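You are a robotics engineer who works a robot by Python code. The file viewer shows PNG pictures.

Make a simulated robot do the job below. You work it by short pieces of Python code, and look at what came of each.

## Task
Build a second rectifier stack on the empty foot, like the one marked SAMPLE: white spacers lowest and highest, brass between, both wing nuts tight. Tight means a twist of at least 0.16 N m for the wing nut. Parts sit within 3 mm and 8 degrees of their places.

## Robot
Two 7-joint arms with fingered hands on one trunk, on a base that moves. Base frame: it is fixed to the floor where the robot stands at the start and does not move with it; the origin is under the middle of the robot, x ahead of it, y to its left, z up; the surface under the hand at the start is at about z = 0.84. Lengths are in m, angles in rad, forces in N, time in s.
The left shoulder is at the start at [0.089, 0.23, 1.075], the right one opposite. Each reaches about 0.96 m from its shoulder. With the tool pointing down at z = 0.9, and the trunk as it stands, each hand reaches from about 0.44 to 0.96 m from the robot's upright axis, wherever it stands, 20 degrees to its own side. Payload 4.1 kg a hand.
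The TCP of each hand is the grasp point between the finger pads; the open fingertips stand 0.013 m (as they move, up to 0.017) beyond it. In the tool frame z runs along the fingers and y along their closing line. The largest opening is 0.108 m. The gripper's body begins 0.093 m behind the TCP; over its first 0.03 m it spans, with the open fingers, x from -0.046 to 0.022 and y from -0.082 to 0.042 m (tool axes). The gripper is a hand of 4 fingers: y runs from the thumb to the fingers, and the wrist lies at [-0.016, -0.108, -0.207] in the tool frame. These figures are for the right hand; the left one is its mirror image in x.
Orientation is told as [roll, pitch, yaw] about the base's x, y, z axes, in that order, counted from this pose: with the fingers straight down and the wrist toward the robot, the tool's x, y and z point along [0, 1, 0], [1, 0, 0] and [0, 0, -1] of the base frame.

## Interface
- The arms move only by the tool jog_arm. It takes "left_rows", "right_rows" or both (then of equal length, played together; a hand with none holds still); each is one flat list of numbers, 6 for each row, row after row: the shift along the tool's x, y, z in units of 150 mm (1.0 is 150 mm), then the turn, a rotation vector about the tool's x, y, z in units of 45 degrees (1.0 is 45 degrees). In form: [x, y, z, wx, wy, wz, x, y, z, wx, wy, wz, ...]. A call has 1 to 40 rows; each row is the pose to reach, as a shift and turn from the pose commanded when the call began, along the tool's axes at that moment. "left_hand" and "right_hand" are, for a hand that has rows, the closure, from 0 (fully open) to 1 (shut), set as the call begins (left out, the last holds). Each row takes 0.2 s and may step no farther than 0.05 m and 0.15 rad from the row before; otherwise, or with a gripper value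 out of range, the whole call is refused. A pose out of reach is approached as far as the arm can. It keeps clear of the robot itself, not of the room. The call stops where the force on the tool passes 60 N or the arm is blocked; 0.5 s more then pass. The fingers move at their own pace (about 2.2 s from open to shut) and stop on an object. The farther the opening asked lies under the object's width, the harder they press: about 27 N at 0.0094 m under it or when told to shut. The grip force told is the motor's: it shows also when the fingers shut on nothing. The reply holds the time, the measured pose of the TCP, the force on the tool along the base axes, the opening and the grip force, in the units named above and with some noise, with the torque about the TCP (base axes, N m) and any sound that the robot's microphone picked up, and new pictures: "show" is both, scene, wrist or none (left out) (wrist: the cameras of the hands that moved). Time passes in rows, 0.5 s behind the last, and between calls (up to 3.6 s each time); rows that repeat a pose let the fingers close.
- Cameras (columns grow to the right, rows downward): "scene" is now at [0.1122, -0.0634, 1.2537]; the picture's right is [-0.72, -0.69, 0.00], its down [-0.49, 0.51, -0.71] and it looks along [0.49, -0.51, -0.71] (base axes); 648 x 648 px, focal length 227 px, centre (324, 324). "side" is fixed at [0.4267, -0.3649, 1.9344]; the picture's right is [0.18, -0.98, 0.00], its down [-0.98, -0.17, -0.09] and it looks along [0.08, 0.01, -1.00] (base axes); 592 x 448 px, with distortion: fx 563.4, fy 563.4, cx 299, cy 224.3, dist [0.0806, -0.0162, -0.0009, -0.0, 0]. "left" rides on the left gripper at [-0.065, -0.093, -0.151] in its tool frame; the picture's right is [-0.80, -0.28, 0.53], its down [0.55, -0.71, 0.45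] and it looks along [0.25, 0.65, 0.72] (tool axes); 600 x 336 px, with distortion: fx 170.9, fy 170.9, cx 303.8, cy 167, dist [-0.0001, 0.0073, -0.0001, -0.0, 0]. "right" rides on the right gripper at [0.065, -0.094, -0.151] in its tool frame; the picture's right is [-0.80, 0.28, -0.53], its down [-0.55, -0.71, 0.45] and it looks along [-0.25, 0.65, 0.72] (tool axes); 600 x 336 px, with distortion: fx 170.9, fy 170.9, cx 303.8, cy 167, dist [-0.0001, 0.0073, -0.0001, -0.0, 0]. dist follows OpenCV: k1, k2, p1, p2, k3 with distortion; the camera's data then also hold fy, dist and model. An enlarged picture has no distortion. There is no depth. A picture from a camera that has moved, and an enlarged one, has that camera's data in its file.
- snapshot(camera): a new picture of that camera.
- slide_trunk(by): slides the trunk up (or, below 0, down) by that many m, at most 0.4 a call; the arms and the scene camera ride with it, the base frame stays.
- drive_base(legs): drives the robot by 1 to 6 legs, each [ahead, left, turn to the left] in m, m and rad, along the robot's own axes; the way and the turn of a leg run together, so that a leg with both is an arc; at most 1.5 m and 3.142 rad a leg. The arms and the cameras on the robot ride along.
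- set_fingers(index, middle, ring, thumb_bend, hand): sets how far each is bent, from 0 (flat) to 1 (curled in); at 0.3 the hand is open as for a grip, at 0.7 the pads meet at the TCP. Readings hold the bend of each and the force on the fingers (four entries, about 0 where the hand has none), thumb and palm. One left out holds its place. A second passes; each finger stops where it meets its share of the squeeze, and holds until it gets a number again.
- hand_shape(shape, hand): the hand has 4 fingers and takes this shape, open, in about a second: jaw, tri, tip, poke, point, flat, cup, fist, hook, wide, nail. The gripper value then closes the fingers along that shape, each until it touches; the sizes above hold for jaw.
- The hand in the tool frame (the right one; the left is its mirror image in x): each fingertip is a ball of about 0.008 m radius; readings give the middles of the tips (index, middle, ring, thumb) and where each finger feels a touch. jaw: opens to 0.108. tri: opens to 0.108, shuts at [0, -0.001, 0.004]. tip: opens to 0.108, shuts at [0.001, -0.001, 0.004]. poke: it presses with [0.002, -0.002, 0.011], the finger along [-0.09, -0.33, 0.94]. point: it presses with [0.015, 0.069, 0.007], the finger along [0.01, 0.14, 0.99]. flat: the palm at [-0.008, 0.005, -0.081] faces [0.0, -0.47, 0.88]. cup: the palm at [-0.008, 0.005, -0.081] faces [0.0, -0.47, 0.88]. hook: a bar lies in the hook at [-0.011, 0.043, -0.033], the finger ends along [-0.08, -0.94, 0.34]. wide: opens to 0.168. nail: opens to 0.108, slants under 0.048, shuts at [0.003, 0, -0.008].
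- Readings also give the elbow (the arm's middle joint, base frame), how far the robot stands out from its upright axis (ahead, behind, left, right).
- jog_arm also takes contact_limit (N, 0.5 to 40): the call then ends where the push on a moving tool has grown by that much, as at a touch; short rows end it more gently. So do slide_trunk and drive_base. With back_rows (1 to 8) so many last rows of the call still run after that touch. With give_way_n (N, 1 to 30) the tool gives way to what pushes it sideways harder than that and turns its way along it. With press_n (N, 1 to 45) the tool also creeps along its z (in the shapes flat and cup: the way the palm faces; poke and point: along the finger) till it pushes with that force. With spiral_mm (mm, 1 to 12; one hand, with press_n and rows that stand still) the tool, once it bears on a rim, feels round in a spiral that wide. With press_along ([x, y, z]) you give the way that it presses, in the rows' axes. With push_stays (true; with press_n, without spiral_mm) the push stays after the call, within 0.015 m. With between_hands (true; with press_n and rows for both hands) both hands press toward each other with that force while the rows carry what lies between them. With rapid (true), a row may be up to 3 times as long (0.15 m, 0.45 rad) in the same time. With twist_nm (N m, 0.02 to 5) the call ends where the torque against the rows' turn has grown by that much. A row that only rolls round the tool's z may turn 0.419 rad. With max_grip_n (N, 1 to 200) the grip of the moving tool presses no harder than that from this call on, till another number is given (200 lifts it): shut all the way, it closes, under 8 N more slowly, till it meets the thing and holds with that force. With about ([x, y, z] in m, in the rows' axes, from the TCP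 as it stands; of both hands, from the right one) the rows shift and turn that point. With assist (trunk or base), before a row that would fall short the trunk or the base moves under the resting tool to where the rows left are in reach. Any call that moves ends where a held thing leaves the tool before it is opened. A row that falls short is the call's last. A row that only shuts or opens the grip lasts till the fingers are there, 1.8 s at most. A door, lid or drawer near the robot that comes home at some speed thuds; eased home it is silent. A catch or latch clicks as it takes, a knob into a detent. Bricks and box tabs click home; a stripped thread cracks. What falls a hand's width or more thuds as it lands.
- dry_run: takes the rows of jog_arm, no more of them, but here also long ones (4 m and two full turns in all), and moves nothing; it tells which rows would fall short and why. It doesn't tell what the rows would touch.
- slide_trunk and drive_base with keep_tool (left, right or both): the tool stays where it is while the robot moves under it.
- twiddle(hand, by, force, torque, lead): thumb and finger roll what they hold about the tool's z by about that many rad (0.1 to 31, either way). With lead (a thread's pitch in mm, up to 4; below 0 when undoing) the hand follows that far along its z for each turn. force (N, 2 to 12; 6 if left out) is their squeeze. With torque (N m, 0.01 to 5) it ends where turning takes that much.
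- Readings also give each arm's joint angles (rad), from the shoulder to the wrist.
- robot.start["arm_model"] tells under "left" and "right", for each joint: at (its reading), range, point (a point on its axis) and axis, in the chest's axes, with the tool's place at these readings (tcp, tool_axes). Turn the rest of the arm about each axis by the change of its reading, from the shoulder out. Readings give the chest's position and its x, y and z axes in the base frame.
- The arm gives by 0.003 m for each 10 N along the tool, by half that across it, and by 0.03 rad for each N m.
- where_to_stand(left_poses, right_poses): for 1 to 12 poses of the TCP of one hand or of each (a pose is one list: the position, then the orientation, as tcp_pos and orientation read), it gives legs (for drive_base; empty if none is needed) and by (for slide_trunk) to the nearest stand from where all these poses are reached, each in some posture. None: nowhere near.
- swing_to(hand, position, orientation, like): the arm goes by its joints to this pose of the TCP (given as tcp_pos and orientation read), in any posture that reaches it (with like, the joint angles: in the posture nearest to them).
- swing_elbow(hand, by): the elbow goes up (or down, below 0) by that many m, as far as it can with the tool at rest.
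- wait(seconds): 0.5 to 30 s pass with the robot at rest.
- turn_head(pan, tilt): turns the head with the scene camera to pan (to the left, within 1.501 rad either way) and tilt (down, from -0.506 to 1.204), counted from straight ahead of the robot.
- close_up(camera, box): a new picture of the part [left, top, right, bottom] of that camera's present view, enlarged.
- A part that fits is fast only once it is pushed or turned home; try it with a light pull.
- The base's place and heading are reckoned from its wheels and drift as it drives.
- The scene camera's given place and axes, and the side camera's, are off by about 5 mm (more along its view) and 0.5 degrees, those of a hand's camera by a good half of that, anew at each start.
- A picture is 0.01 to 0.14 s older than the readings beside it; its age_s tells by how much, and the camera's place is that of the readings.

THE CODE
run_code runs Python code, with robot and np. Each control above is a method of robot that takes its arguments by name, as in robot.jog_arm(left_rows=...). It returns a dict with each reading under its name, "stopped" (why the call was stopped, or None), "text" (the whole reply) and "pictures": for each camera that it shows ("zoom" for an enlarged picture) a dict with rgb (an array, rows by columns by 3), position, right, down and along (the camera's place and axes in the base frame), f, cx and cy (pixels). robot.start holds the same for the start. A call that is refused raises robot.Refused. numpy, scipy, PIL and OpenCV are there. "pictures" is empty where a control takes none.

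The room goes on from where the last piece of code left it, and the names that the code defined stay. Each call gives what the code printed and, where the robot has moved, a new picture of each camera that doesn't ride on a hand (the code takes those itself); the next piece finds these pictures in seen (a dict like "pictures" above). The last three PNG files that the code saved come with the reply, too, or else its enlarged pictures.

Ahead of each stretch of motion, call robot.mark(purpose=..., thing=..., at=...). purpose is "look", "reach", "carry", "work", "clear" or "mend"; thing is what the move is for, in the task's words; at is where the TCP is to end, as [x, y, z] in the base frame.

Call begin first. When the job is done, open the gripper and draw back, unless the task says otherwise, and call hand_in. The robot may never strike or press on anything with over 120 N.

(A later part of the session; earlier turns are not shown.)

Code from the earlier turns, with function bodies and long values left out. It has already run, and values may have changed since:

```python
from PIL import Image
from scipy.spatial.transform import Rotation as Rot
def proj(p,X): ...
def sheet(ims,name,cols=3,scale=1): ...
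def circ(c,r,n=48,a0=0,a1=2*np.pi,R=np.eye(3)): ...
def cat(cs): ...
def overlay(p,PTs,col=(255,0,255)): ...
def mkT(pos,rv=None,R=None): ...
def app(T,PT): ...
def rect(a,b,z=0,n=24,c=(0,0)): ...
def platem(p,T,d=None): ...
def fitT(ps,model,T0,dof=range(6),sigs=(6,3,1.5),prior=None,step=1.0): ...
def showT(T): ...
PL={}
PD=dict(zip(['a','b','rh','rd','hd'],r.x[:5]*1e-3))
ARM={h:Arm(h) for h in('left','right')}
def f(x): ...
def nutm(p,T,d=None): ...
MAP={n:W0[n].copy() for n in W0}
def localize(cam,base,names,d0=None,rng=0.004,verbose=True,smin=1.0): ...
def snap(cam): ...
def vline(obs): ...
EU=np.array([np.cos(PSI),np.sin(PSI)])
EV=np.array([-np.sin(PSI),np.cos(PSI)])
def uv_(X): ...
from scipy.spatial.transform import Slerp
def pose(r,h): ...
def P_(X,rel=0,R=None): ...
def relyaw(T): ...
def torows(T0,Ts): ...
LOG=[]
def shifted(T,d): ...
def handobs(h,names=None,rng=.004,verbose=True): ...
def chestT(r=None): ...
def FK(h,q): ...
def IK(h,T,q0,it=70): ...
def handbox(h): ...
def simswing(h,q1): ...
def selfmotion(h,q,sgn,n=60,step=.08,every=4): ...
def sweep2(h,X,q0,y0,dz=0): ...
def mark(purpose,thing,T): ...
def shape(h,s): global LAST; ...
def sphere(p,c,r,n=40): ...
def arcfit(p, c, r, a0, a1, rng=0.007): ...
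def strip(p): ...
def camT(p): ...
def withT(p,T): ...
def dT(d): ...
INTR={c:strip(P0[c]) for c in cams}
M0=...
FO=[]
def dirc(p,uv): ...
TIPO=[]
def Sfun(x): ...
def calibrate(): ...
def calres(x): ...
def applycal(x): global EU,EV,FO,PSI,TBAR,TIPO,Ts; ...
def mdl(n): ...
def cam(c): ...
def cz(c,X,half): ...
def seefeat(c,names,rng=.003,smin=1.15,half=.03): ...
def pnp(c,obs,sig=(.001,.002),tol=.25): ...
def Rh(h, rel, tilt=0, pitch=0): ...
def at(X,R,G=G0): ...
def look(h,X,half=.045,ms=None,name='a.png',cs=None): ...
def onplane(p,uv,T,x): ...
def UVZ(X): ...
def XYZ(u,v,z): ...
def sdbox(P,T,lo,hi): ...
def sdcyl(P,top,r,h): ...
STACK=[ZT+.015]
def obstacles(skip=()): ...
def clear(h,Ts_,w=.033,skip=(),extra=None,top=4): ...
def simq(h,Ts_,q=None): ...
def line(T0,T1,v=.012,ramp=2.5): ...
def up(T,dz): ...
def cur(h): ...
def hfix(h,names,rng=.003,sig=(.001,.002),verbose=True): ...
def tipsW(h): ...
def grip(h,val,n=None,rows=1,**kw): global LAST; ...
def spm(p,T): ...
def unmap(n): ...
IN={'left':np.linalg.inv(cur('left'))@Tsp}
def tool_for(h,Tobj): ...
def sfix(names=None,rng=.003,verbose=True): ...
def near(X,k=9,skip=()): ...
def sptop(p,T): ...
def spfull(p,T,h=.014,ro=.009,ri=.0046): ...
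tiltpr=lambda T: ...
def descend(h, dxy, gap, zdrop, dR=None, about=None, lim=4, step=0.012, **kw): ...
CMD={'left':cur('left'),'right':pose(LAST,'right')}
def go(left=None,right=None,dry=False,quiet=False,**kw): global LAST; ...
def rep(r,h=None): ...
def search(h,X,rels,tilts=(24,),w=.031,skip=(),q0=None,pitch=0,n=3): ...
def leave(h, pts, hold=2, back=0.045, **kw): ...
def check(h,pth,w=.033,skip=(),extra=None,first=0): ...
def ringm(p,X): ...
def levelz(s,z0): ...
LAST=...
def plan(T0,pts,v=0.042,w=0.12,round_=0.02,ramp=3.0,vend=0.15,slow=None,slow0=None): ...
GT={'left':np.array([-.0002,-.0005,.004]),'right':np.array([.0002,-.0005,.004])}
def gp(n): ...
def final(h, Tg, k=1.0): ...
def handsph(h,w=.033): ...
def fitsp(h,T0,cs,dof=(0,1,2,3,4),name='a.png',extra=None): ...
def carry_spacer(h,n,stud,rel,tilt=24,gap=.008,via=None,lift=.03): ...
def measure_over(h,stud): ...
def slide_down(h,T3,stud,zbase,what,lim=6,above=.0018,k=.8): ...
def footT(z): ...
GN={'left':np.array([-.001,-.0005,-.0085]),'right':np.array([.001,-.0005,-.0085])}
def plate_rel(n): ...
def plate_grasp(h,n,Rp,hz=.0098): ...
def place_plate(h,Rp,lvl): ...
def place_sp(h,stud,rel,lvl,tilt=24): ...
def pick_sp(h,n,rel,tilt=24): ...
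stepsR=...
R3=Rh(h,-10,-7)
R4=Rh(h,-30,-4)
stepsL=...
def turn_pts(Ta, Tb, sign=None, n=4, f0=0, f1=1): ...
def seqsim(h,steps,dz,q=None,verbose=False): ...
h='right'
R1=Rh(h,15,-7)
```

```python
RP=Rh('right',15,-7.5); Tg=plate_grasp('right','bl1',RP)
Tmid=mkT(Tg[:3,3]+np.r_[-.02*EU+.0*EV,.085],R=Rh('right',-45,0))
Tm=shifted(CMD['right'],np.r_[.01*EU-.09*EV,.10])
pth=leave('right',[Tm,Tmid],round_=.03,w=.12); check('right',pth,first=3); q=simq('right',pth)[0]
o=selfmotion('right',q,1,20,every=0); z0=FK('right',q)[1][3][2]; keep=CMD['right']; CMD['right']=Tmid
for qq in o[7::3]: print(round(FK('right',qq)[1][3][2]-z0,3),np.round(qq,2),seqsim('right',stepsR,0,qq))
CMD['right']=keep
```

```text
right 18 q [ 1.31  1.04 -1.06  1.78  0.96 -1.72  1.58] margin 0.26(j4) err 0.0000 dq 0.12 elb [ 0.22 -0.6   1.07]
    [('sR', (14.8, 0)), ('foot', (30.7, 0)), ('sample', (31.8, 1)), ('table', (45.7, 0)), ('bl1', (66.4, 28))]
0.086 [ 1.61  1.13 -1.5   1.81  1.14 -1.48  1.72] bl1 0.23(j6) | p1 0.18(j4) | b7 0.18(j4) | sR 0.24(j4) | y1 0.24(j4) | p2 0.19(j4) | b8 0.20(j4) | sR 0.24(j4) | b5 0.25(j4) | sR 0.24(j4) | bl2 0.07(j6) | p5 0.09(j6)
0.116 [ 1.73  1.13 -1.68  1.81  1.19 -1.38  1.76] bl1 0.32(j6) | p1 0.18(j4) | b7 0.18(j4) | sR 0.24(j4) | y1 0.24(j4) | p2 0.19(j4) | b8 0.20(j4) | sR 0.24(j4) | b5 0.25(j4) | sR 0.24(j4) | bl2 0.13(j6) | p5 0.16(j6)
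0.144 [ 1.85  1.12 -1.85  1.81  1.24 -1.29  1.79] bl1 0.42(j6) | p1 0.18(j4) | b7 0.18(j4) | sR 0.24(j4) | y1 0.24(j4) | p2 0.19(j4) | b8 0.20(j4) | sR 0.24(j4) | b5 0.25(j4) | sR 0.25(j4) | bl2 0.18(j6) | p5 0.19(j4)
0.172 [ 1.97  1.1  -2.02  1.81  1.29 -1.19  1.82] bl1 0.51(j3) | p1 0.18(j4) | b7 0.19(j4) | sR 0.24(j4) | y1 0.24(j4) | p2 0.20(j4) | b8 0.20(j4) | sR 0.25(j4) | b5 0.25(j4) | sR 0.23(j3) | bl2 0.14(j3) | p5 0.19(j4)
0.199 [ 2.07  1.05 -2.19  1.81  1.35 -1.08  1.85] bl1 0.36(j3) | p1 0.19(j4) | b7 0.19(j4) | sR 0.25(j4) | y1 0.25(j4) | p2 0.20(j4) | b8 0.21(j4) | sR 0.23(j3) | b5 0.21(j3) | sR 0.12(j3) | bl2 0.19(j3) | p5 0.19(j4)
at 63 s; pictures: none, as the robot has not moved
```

```python
mark('clear','white spacer',Tmid); r=go(right=pth,right_hand=.70)
assert not r['stopped']
mark('reach','blue plate',up(Tg,.022))
r=robot.swing_elbow(hand='right',by=0.13); LAST=r; rep(r,'right'); print(r['right_elbow'],(pose(r,'right')-CMD['right'])[:3,3]*1e3)
shape('right','nail')
pth=plan(CMD['right'],[up(Tg,.055),up(Tg,.022)],v=.025,w=.09,slow=(.02,.009)); check('right',pth,w=.05)
r=go(right=pth,right_hand=.73); print(r['right_fingertips'])
hfix('right',near(PL['bl1'][:3,3],10),.003); print((cur('right')-CMD['right'])[:3,3]*1e3)
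sfix(); im=levelz('sR',STACK[0]+.014)
ps=look('right',PL['bl1'][:3,3]+[0,0,.02],.05,ms=lambda p:[sphere(p,t,.0075) for t in tipsW('right')[[0,3]]]+[platem(p,PL['bl1'])])
```

```text
t 68.4 right [0.3442, -0.6555, 0.9403] [ -0.1   0.  -68.7] F [0.5, 0.2, -0.3] M [-0.02, -0.02, -0.04] w 0.0342 g 0.0 q [ 1.31  1.03 -1.05  1.77  0.96 -1.73  1.58]
   read-cmd mm [-0.9  0.6  1.2] mrad [-1.  2. -3.]
t 69.9 right [0.3445, -0.6553, 0.9403] [  0.1   0.1 -68.6] F [0.8, -0.1, 0.1] M [0.0, 0.01, -0.04] w 0.0342 g 0.1 q [ 1.79  1.12 -1.75  1.8   1.22 -1.34  1.77]
[-0.0543, -0.6091, 1.2005] [-0.552   0.7618  1.2486]
right nail [0.32, 0.93, 0.95, 0.32] [[0.0007, 0.0594, 0.0023], [-0.0094, -0.0044, -0.0507], [-0.0265, -0.0081, -0.0605], [-0.0068, -0.0597, 0.001]] 0.0989
right 12 q [ 1.73  0.83 -1.81  1.45  1.41 -1.62  2.07] margin 0.36(j6) err 0.0000 dq 0.07 elb [ 0.28 -0.5   1.16]
    [('bl1', (23.9, 22)), ('table', (26.3, 22)), ('sample', (35.8, 22)), ('bl2', (82.1, 22)), ('b7', (91.4, 22))]
t 73.6 right [0.3629, -0.6648, 0.8756] [ -7.7  -0.2 -98.7] F [0.7, 0.7, 0.5] M [-0.01, 0.0, 0.01] w 0.0291 g 0.1 q [ 1.73  0.83 -1.8   1.44  1.41 -1.62  2.06]
   read-cmd mm [-0.5 -0.7 -0.5] mrad [-2.  5. -1.]
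[[0.0006, 0.022, -0.0081], [-0.0092, -0.0031, -0.052], [-0.0265, -0.0081, -0.0605], [-0.0001, -0.0225, -0.0085]]
right true-read mm [1.8 0.9 0.8] rot mrad [ 0.1 -5.  -0.2] ['dbl1', 'hbl1a', 'b7', 'dbl2', 'b8', 'hbl2b', 'hbl2a']
[1.3363 0.1513 0.3206]
scene [-0.6  0.1  1.4 -1.   0.2 -0.4] 17
sR spacer top off mm [ 0.2  0.3 -0.2] 2.01
at 74 s; pictures: scene, side, a.png
```

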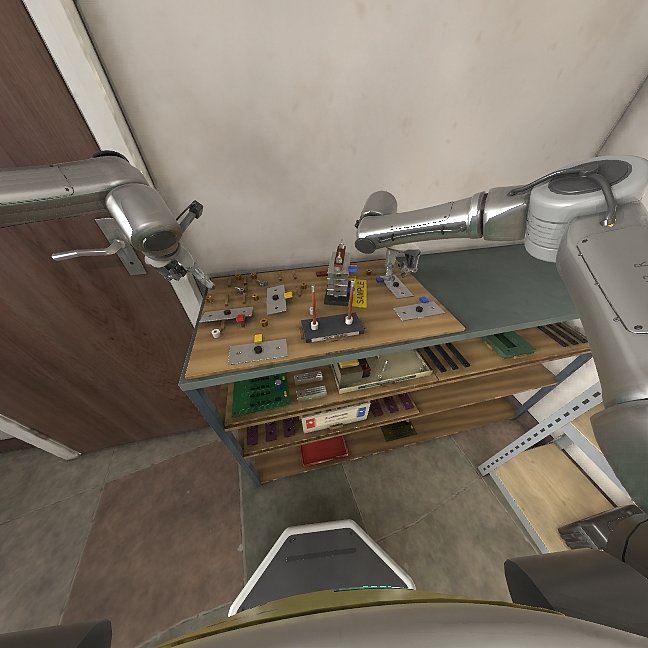

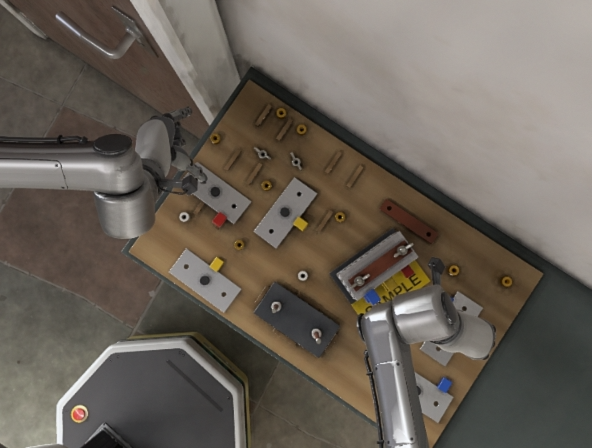

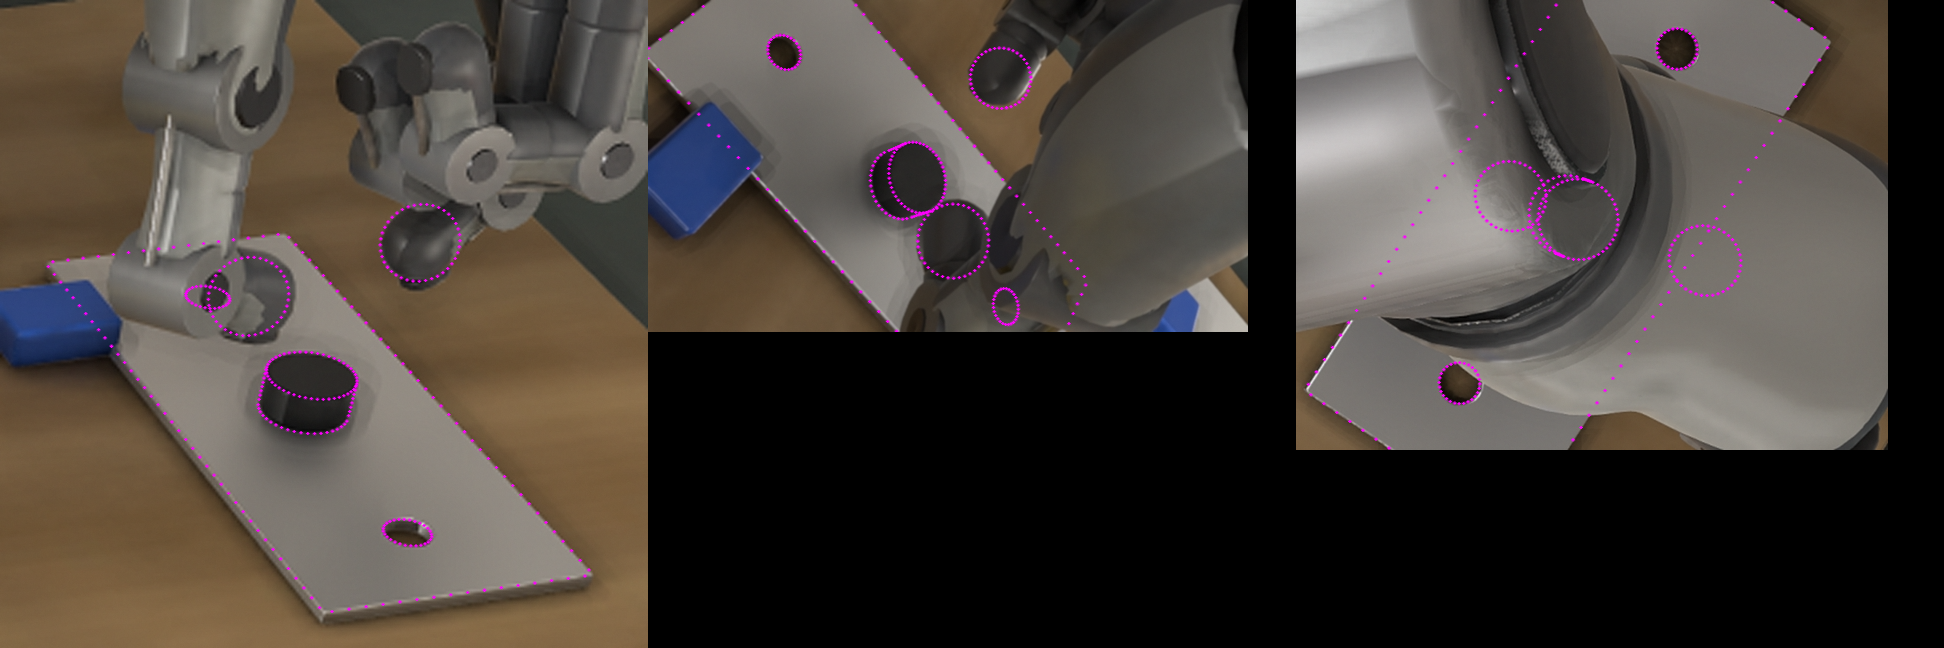

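```python
tw=tipsW('right'); pz=cz('right',cur('right')[:3,3]+[0,0,.008],.03); ms=[]
for i,a0,a1 in [(0,10,170),(3,-170,-10)]:
    X,x,m=arcfit(pz,tw[i],.0076,a0,a1,.002); ms.append(m); print(i,x)
    TIPO.append(('right','right',pose(LAST,'right'),np.array(LAST['right_fingertips'][i]),dirc(pz,proj(pz,X)),None))
Image.fromarray(overlay(pz,ms)).save('a.png')
FO=[f for i,f in enumerate(FO) if not f[3] and len(f[2])>=3]
def calres(x):
    S,R=Sfun(x[:5]); M={'left':M0['left']@dT(x[8:14]),'right':M0['right']@dT(x[14:20])}; r=[]
    for k,(h,T,obs,pre) in enumerate(FO):
        n=x[20+6*k:26+6*k]; c=withT(INTR[h],T@dT(n)@M[h])
        r+=list(((proj(c,S(np.array([o[0] for o in obs])))-np.array([o[1] for o in obs]))/.07).ravel())
        r+=list(n/np.array([.0006]*3+[.0018]*3))
    for cam_,h,T,t,dr,Tc in TIPO:
        if cam_==h: v=(np.linalg.inv(M[h])@np.r_[t,1])[:3]; s=.0004
        else: v=(R@Tc[:3,:3]).T@(T[:3,:3]@t+T[:3,3]-S(Tc[:3,3])); s=.001
        r+=list(np.cross(v,dr)/s)
    r+=list(x[5:8]/1e-5)+list(x[8:20]/np.array(([.002]*3+[.004]*3)*2))+[x[4]/.0005]
    return np.array(r)
xc=calibrate()
```

```text
0 [-0.9263 -0.6961 -0.2512]
3 [ 0.3751 -0.8191  0.205 ]
S [-0.5089  0.2297  0.1571 -1.3738 -0.1081] +- [0.3649 0.3303 0.4944 0.8669 0.4416] pre [-0. -0.  0.]
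ML [ 0.1809  0.0061 -0.0186  0.5086  0.2253  0.7391] [0.337  0.343  0.6127 0.7536 0.8571 0.9265]
MR [-0.1728  0.5379 -0.8384 -0.1685  0.626   1.2909] [0.3667 0.3222 0.5795 1.1609 1.0669 1.0888]
nuis [[ 0.2 -0.4 -0.2  0.1 -0.7  1.4]
 [ 0.4 -0.1 -0.2  0.2 -0.1  0.4]
 [ 0.1 -1.3 -0.1  0.5  0.2  0.4]
 [ 0.3 -0.2 -0.4 -0.7  0.1  0.2]
 [ 0.3  0.7  0.1  0.6 -0.1  0.2]
 [-0.7  1.   0.4 -0.8 -1.7 -0.8]
 [ 0.  -0.   0.1  0.2  1.2 -2.1]
 [ 0.   0.1  0.2 -0.1 -0.1  0. ]
 [-1.1  0.8 -0.3  0.4  0.9  0.1]
 [-0.4 -0.4  1.1  0.3  0.6  0.2]
 [ 0.2 -0.7  0.1  0.3 -0.3  0.6]
 [-0.6  0.5  0.5 -1.2 -1.5  1.8]
 [-0.  -0.2  0.4 -0.3 -1.4  0.3]
 [ 0.   0.2 -0.1 -1.9  0.8 -0.9]
 [ 0.6 -0.4 -0.7  2.6  2.8 -2.1]]
rms 0.8595307167888425
at 74 s; pictures: a.png
```

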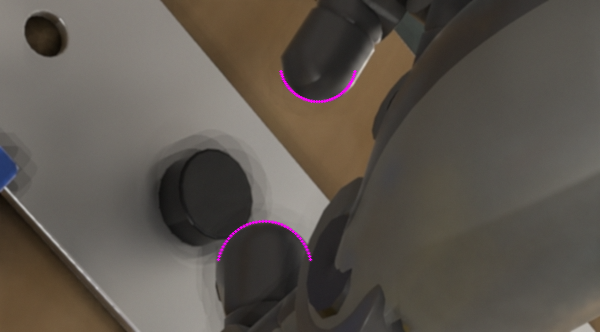

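```python
applycal(xc); hfix('right',near(PL['bl1'][:3,3],10),.002); print((cur('right')-CMD['right'])[:3,3]*1e3)
RP=Rh('right',15,-7.5); Tg=plate_grasp('right','bl1',RP); Tf=final('right',Tg,.8)
pth=[up(Tf,z) for z in (.018,.012,.007,.003,.001,-.001,-.002,-.003)]
mark('reach','blue plate',Tg); r=go(right=pth,contact_limit=2.5); print(r['right_fingertips'],r['right_finger forces'],r.get('right_touch'))
hfix('right',near(PL['bl1'][:3,3],10,['dbl1']),.002); print('tips over plate',(tipsW('right')[[0,3]]-PL['bl1'][:3,3])@PL['bl1'][:3,:3]*1e3)
ps=look('right',PL['bl1'][:3,3]+[0,0,.008],.035,cs=['scene','right'])
```

```text
right true-read mm [0.8 0.3 0.6] rot mrad [-0.6 -4.5 -0.8] ['dbl1', 'hbl1a', 'b7', 'dbl2', 'b8', 'hbl2b', 'hbl2a']
[ 0.3161 -0.469   0.1552]
t 75.7 right [0.3625, -0.6622, 0.8549] [ -7.7  -0.2 -98.7] F [0.4, -0.5, 1.4] M [0.01, 0.02, -0.01] w 0.0296 g 0.1 q [ 1.7   0.82 -1.8   1.44  1.38 -1.61  2.09]
  STOPPED stopped in row 8 (right hand): the force on the tool changed by as much as was asked; the commanded pose now lies on the row's line, as far along as the tool got
   read-cmd mm [0.3 1.1 0. ] mrad [-2.  5.  1.]
[[0.0006, 0.022, -0.0081], [-0.0092, -0.0031, -0.052], [-0.0265, -0.0081, -0.0605], [-0.0001, -0.0225, -0.0085]] [0.7, 0.1, 0.1, 0.0, 0.0, 0.0] [[0.0047, 0.0191, 0.0005], None, None, None]
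right true-read mm [-0.1 -0.7 -0.8] rot mrad [-0.3 -4.9  0.2] ['hbl1a', 'b7', 'dbl2', 'b8', 'hbl2b', 'hbl2a']
tips over plate [[ -5.0408  21.18     9.384 ]
 [  7.1948 -21.6096   9.8768]]
at 76 s; pictures: scene, side, a.png
```

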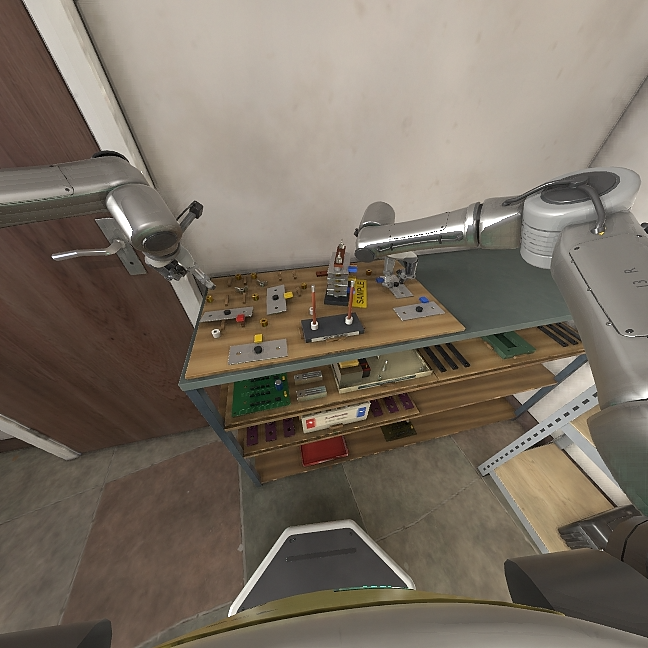

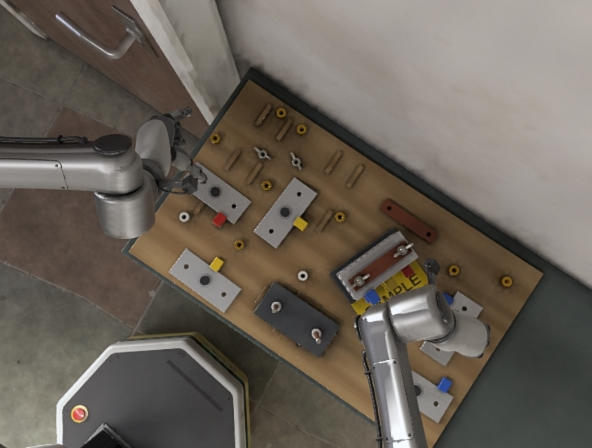

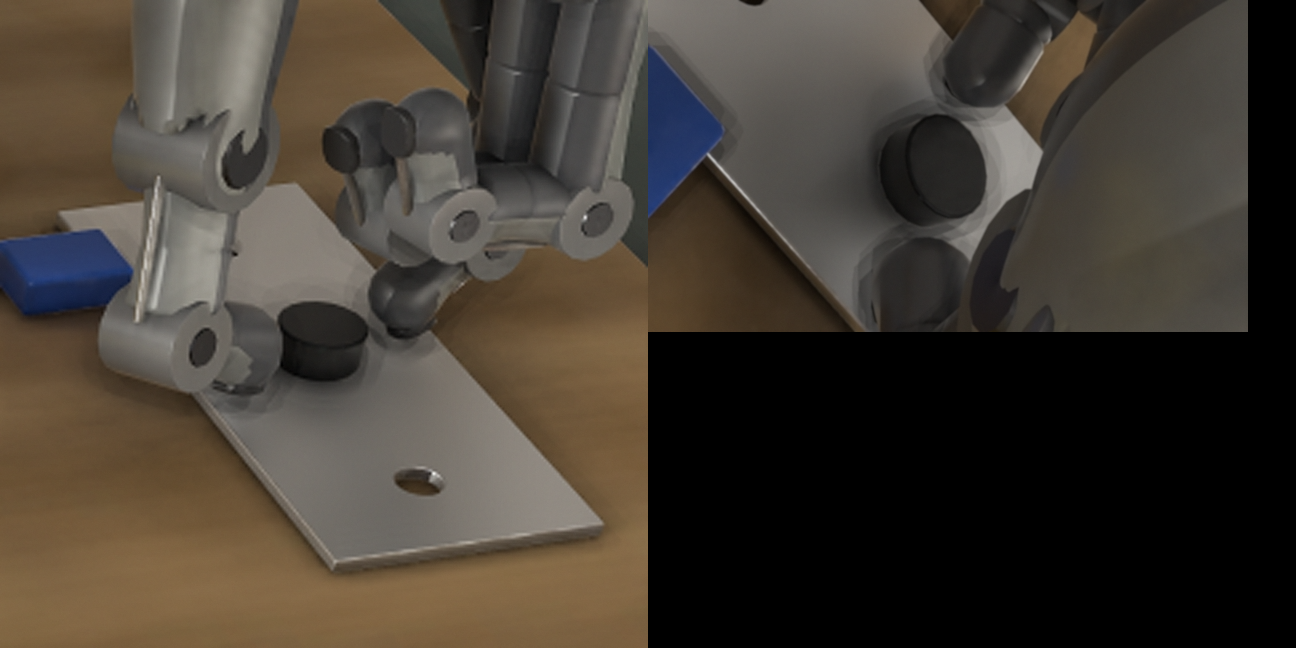

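```python
r=grip('right',1,10,rows=2,press_n=3); print(r.get('right_touch')); CMD['right']=shifted(CMD['right'],(np.array(r['right_tcp_pos'])-LOG[-2]['right_tcp_pos'])*[0,0,1])
hfix('right',near(PL['bl1'][:3,3],10,['dbl1','hbl1a','hbl1b']),.002)
def fitpl(h,T0,cs,dof=range(6),name='a.png',extra=None,half=.075,sigs=(4,2,1.3),model=None,scale=.8):
    model=model or plh
    ps=[cz(c,T0[:3,3],half) for c in cs]; T,s=fitT(ps,model,T0,dof,sigs)
    sheet([overlay(p,[model(p,T)]+(extra(p) if extra else [])) for p in ps],name,len(ps),scale); print('plate',showT(T),round(s,2),'vs guess',np.round((T-T0)[:3,3]*1e3,1)); return T
def plh(p,T): return app(T,cat([rect(PD['a'],PD['b'],0,40),circ([-.045,0,0],PD['rh'],32),circ([.045,0,0],PD['rh'],32)]))
T=fitpl('right',PL['bl1'],['scene','right','side']); print('tips over plate',(tipsW('right')[[0,3]]-T[:3,3])@T[:3,:3]*1e3)
ps=look('right',PL['bl1'][:3,3]+[0,0,.008],.03,cs=['scene','right'],name='b.png')
```

```text
t 77.9 right [0.3623, -0.6626, 0.8548] [ -7.6  -0.1 -98.6] F [-1.2, 0.1, 3.2] M [0.01, 0.01, 0.02] w 0.0139 g 10.8 q [ 1.7   0.82 -1.8   1.44  1.38 -1.61  2.08]
  tips [0.0027, 0.0136, -0.0081] [0.0011, -0.0145, -0.0086] [8.0, 0.0, 0.1, 0.1, 8.7, 0.1]
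[[0.0022, 0.0085, -0.0072], None, None, [0.0021, -0.0091, -0.007]]
right true-read mm [-0.1 -0.7 -0.9] rot mrad [-1.7 -3.2  0.7] ['b7', 'dbl2', 'b8', 'hbl2b', 'hbl2a']
plate [  0.3647  -0.6635   0.8522   0.3653   0.0782 156.245 ] 1.39 vs guess [ 0.   0.  -0.5]
tips over plate [[ -4.7919  13.0252   9.2933]
 [  4.0098 -13.6978  10.2056]]
at 78 s; pictures: scene, side, a.png, b.png
```

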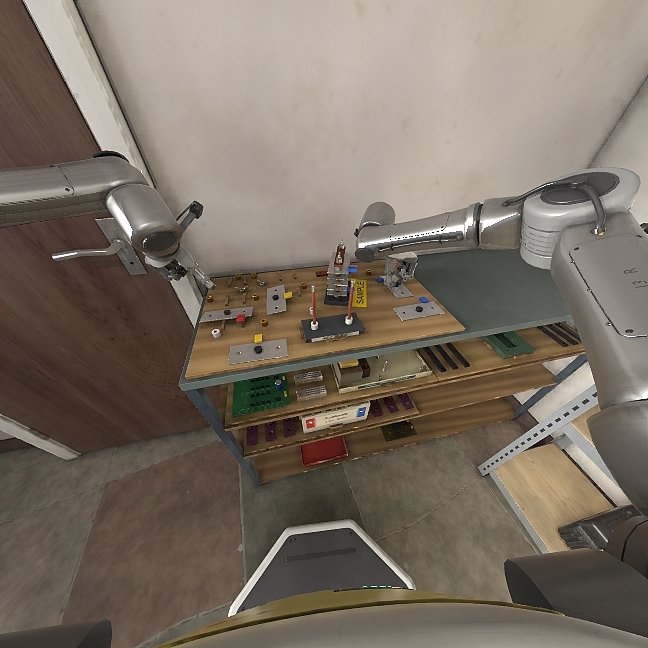

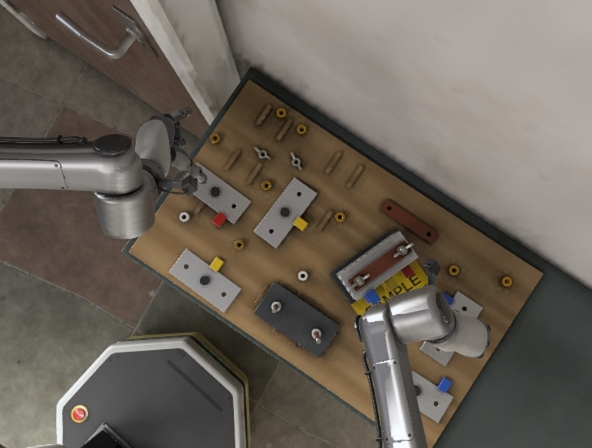

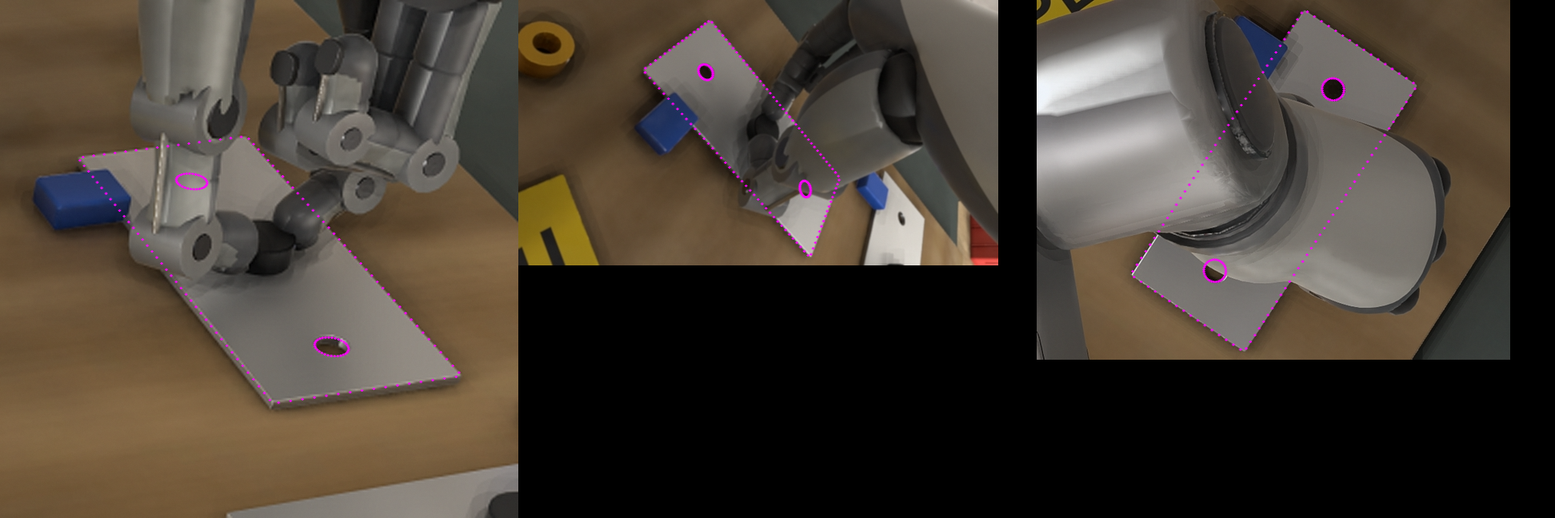

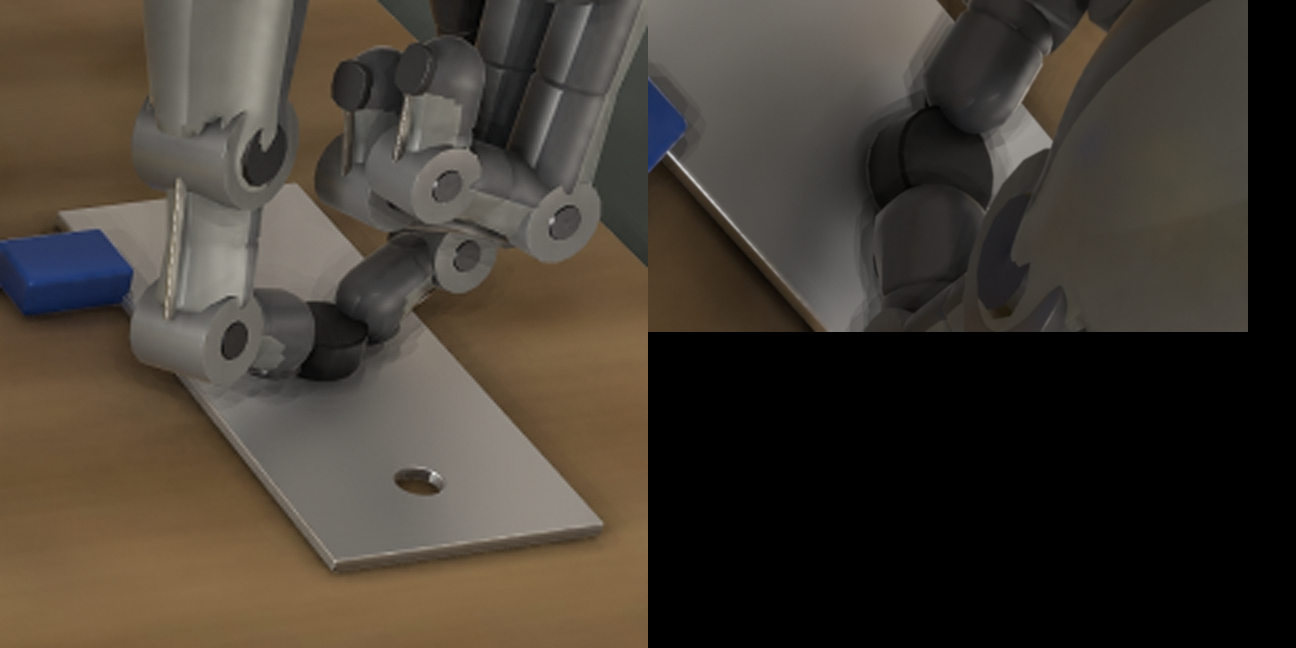

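```python
IN['right']=np.linalg.inv(cur('right'))@T
T0=CMD['right']; pth=[up(T0,z) for z in (.003,.008,.016,.024,.03)]
mark('carry','blue plate',pth[-1]); r=go(right=pth); print(r['right_fingertips'],r['right_finger forces'],r.get('right_touch'))
hfix('right',near(PL['bl1'][:3,3],10,['dbl1','hbl1a','hbl1b']),.003); print((cur('right')-CMD['right'])[:3,3]*1e3)
T=fitpl('right',cur('right')@IN['right'],['scene','right','side'],sigs=(8,4,2,1.3))
```

```text
t 79.4 right [0.3623, -0.664, 0.8837] [ -7.6  -0.2 -98.8] F [-0.5, -0.6, -1.0] M [-0.03, 0.03, 0.02] w 0.0086 g 4.6 q [ 1.73  0.84 -1.78  1.45  1.4  -1.64  2.05]
   read-cmd mm [ 0.1 -0.7 -1.1] mrad [-3.  3. -0.]
[[0.0025, 0.0123, -0.0068], [-0.0092, -0.0031, -0.0615], [-0.027, -0.0067, -0.0689], [0.001, -0.0125, -0.0084]] [3.0, 0.0, 0.0, 0.1, 2.9, 0.0] [[0.0017, 0.0103, 0.0007], None, None, [0.0006, -0.0085, -0.0005]]
right true-read mm [-1.2 -0.1 -0.9] rot mrad [-1.1 -4.3 -2. ] ['b7', 'dbl2', 'b8', 'hbl2b', 'hbl2a']
[-1.0991 -0.7976 -1.9943]
plate [  0.3613  -0.6644   0.8743   6.2039 -18.7432 153.0003] 1.17 vs guess [-2.4 -0.1 -6.8]
at 79 s; pictures: scene, side, a.png
```

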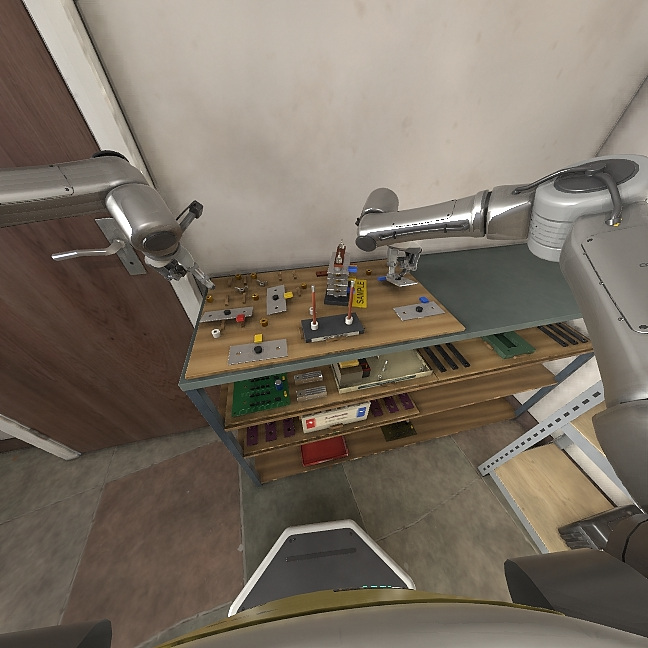

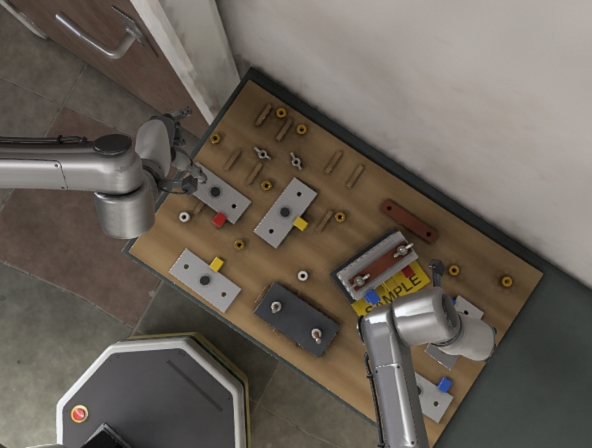

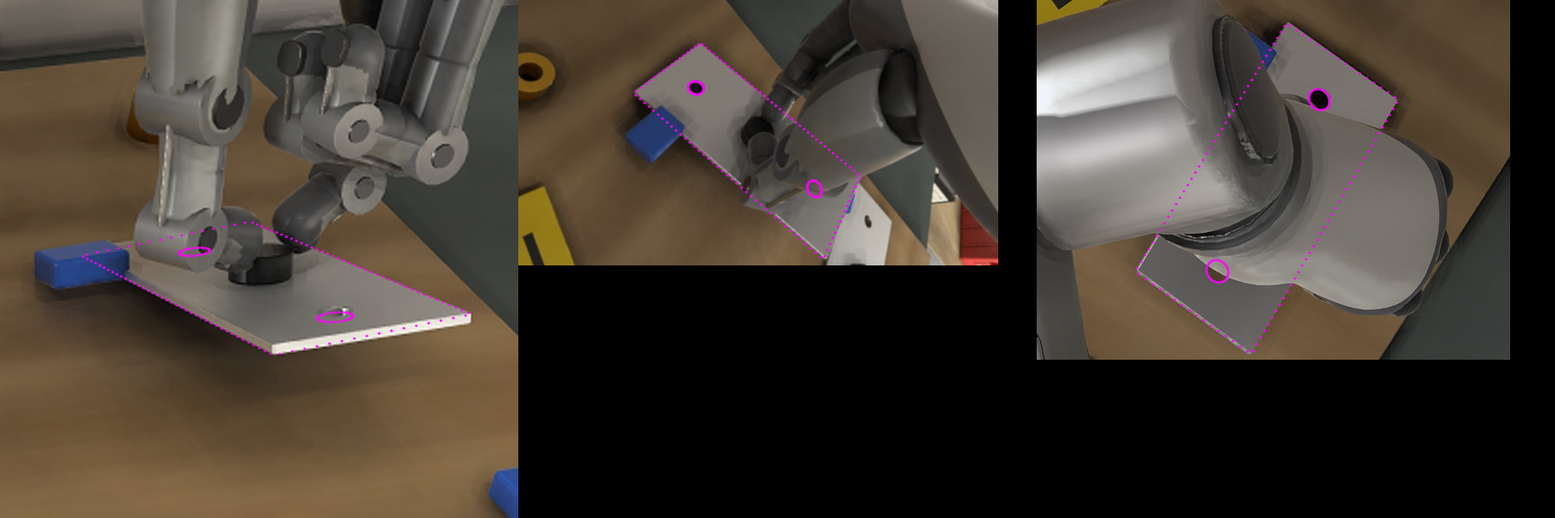

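```python
T0=CMD['right']; pth=[up(T0,-z) for z in (.004,.010,.016,.0195,.021)]
mark('mend','blue plate',pth[-1]); r=go(right=pth)
r=grip('right',.60,rows=1); print(r['right_fingertips'])
hfix('right',near(PL['bl1'][:3,3],10,['dbl1','hbl1a','hbl1b']),.003); print((cur('right')-CMD['right'])[:3,3]*1e3)
def setplate(n,T):
    PL[n]=T
    for s,sx in(('a',-.045),('b',.045)): MAP['h'+n+s]=T[:3,3]+T[:3,0]*sx
    MAP['d'+n]=T[:3,3]+T[:3,2]*.008
T=fitpl('right',PL['bl1'],['scene','right','side'],dof=[0,1,5],sigs=(12,6,3,1.3)); setplate('bl1',T); print('tips over plate',(tipsW('right')[[0,3]]-T[:3,3])@T[:3,:3]*1e3)
ps=look('right',T[:3,3]+[0,0,.012],.04,cs=['scene','right'],name='b.png')
```

```text
t 80.8 right [0.3629, -0.6625, 0.8624] [ -7.6  -0.2 -98.8] F [-0.9, 0.8, -0.7] M [-0.02, 0.05, 0.05] w 0.0072 g 4.9 q [ 1.7   0.83 -1.78  1.45  1.38 -1.63  2.08]
   read-cmd mm [ 0.7  0.8 -1.4] mrad [-3.  3. -0.]
t 82.3 right [0.3627, -0.6625, 0.8626] [ -7.6  -0.2 -98.8] F [-0.2, -1.0, -0.9] M [0.0, 0.0, 0.0] w 0.0413 g 0.1 q [ 1.7   0.83 -1.78  1.45  1.38 -1.63  2.08]
  tips [-0.0007, 0.0289, -0.0071] [-0.001, -0.0297, -0.0093] [0.1, 0.1, 0.1, 0.0, 0.0, 0.0]
[[-0.0007, 0.0289, -0.0071], [-0.0088, -0.0042, -0.051], [-0.0265, -0.0078, -0.0598], [-0.001, -0.0297, -0.0093]]
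right true-read mm [-0.6 -0.7 -0.4] rot mrad [ 0.1 -1.9 -1.2] ['b7', 'dbl2', 'b8', 'hbl2b', 'hbl2a']
[-0.1499  0.0564 -1.6157]
plate [  0.3655  -0.6637   0.8527   0.       0.     154.7934] 1.41 vs guess [ 0.9 -0.2  0. ]
tips over plate [[ -5.1512  28.6978  16.6501]
 [ 11.5165 -27.4851  18.7839]]
at 82 s; pictures: scene, side, a.png, b.png
```

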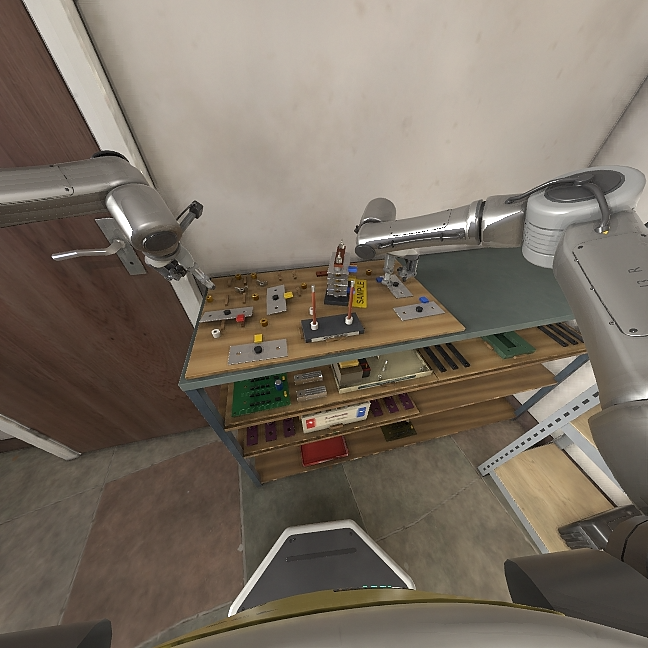

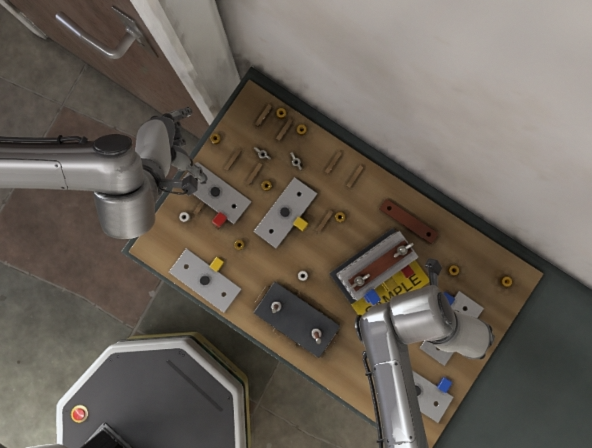

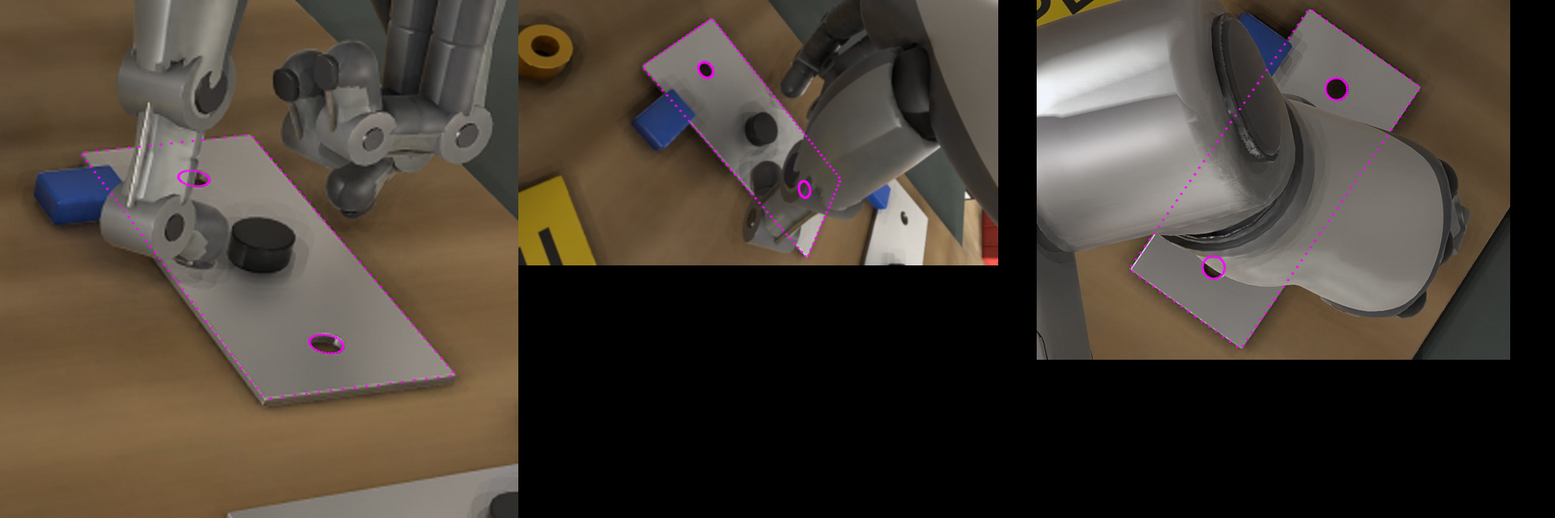

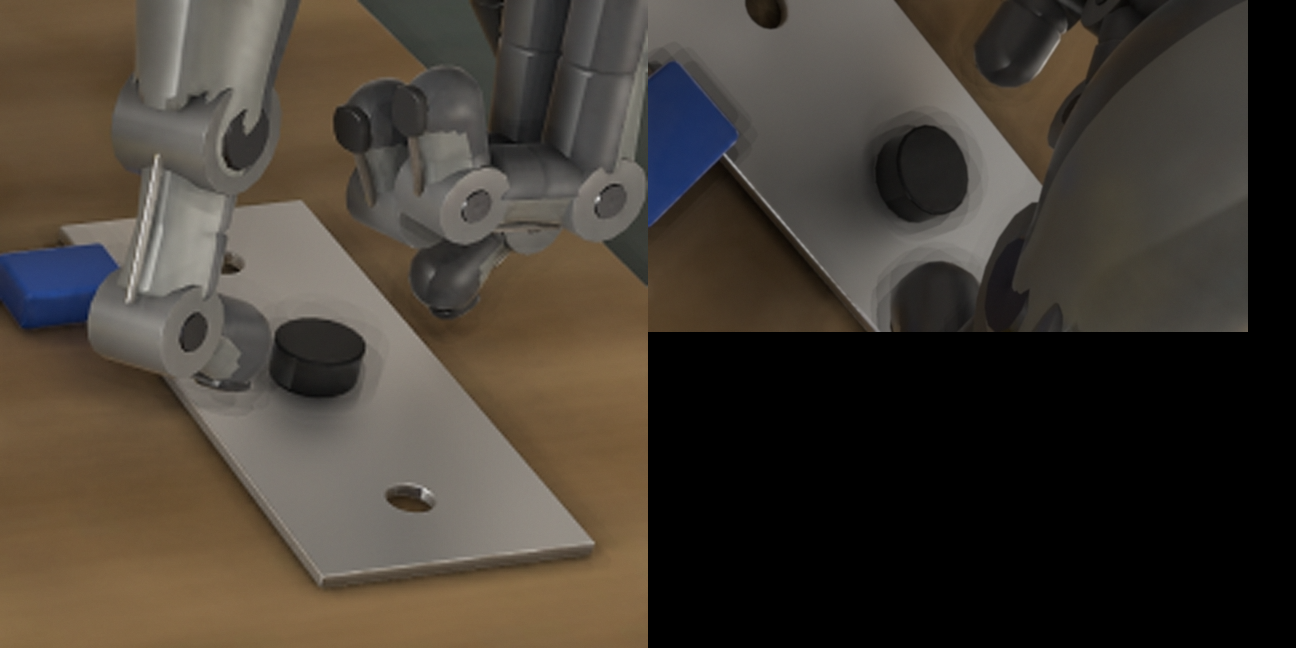

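```python
def edge_grasp(h,Tpl,pitch=3,tilt=0,yc=.0085,hz=.0079,dl=0):
    R0=Rh(h,dl,tilt,pitch); F=footT(0); Tp=at(F[:3,3]+F[:3,1]*yc+[0,0,hz],R0,GN[h]); return Tpl@np.linalg.inv(F)@Tp
Tg=edge_grasp('right',PL['bl1'])
pth=plan(CMD['right'],[up(CMD['right'],.006),up(Tg,.014)],v=.006,w=.05,round_=.004); pth+=[up(Tg,.011)]
check('right',pth,w=.041)
mark('mend','blue plate',Tg); r=go(right=pth)
hfix('right',near(PL['bl1'][:3,3],10),.003); print((cur('right')-CMD['right'])[:3,3]*1e3)
T=PL['bl1']; print('tips over plate',(tipsW('right')[[0,3]]-T[:3,3])@T[:3,:3]*1e3)
ps=look('right',T[:3,3]+[0,0,.012],.045,cs=['scene','right'],ms=lambda p:[sphere(p,t,.0075) for t in tipsW('right')[[0,3]]]+[platem(p,T)])
```

```text
right 12 q [ 1.68  0.85 -1.75  1.42  1.45 -1.65  2.35] margin 0.35(j6) err 0.0000 dq 0.04 elb [ 0.28 -0.51  1.15]
    [('bl1', (8.1, 22)), ('table', (11.9, 22)), ('sample', (27.7, 0)), ('bl2', (60.4, 22)), ('b7', (77.6, 22))]
t 85.1 right [0.3609, -0.6711, 0.8614] [  -0.2    2.8 -114.9] F [-1.1, -0.3, -0.5] M [0.03, 0.03, 0.0] w 0.0413 g 0.0 q [ 1.69  0.84 -1.76  1.41  1.45 -1.65  2.34]
   read-cmd mm [-0.1 -0.1 -1.7] mrad [-2.  5.  6.]
right true-read mm [-1.1 -0.1 -0.3] rot mrad [ 0.1 -2.8  0.8] ['dbl1', 'hbl1a', 'dbl2', 'b8', 'hbl2b', 'hbl2a']
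[-1.1549 -0.1663 -2.0216]
tips over plate [[  2.4753  38.4152  14.0331]
 [  3.9539 -20.516   18.7427]]
at 85 s; pictures: scene, side, a.png
```

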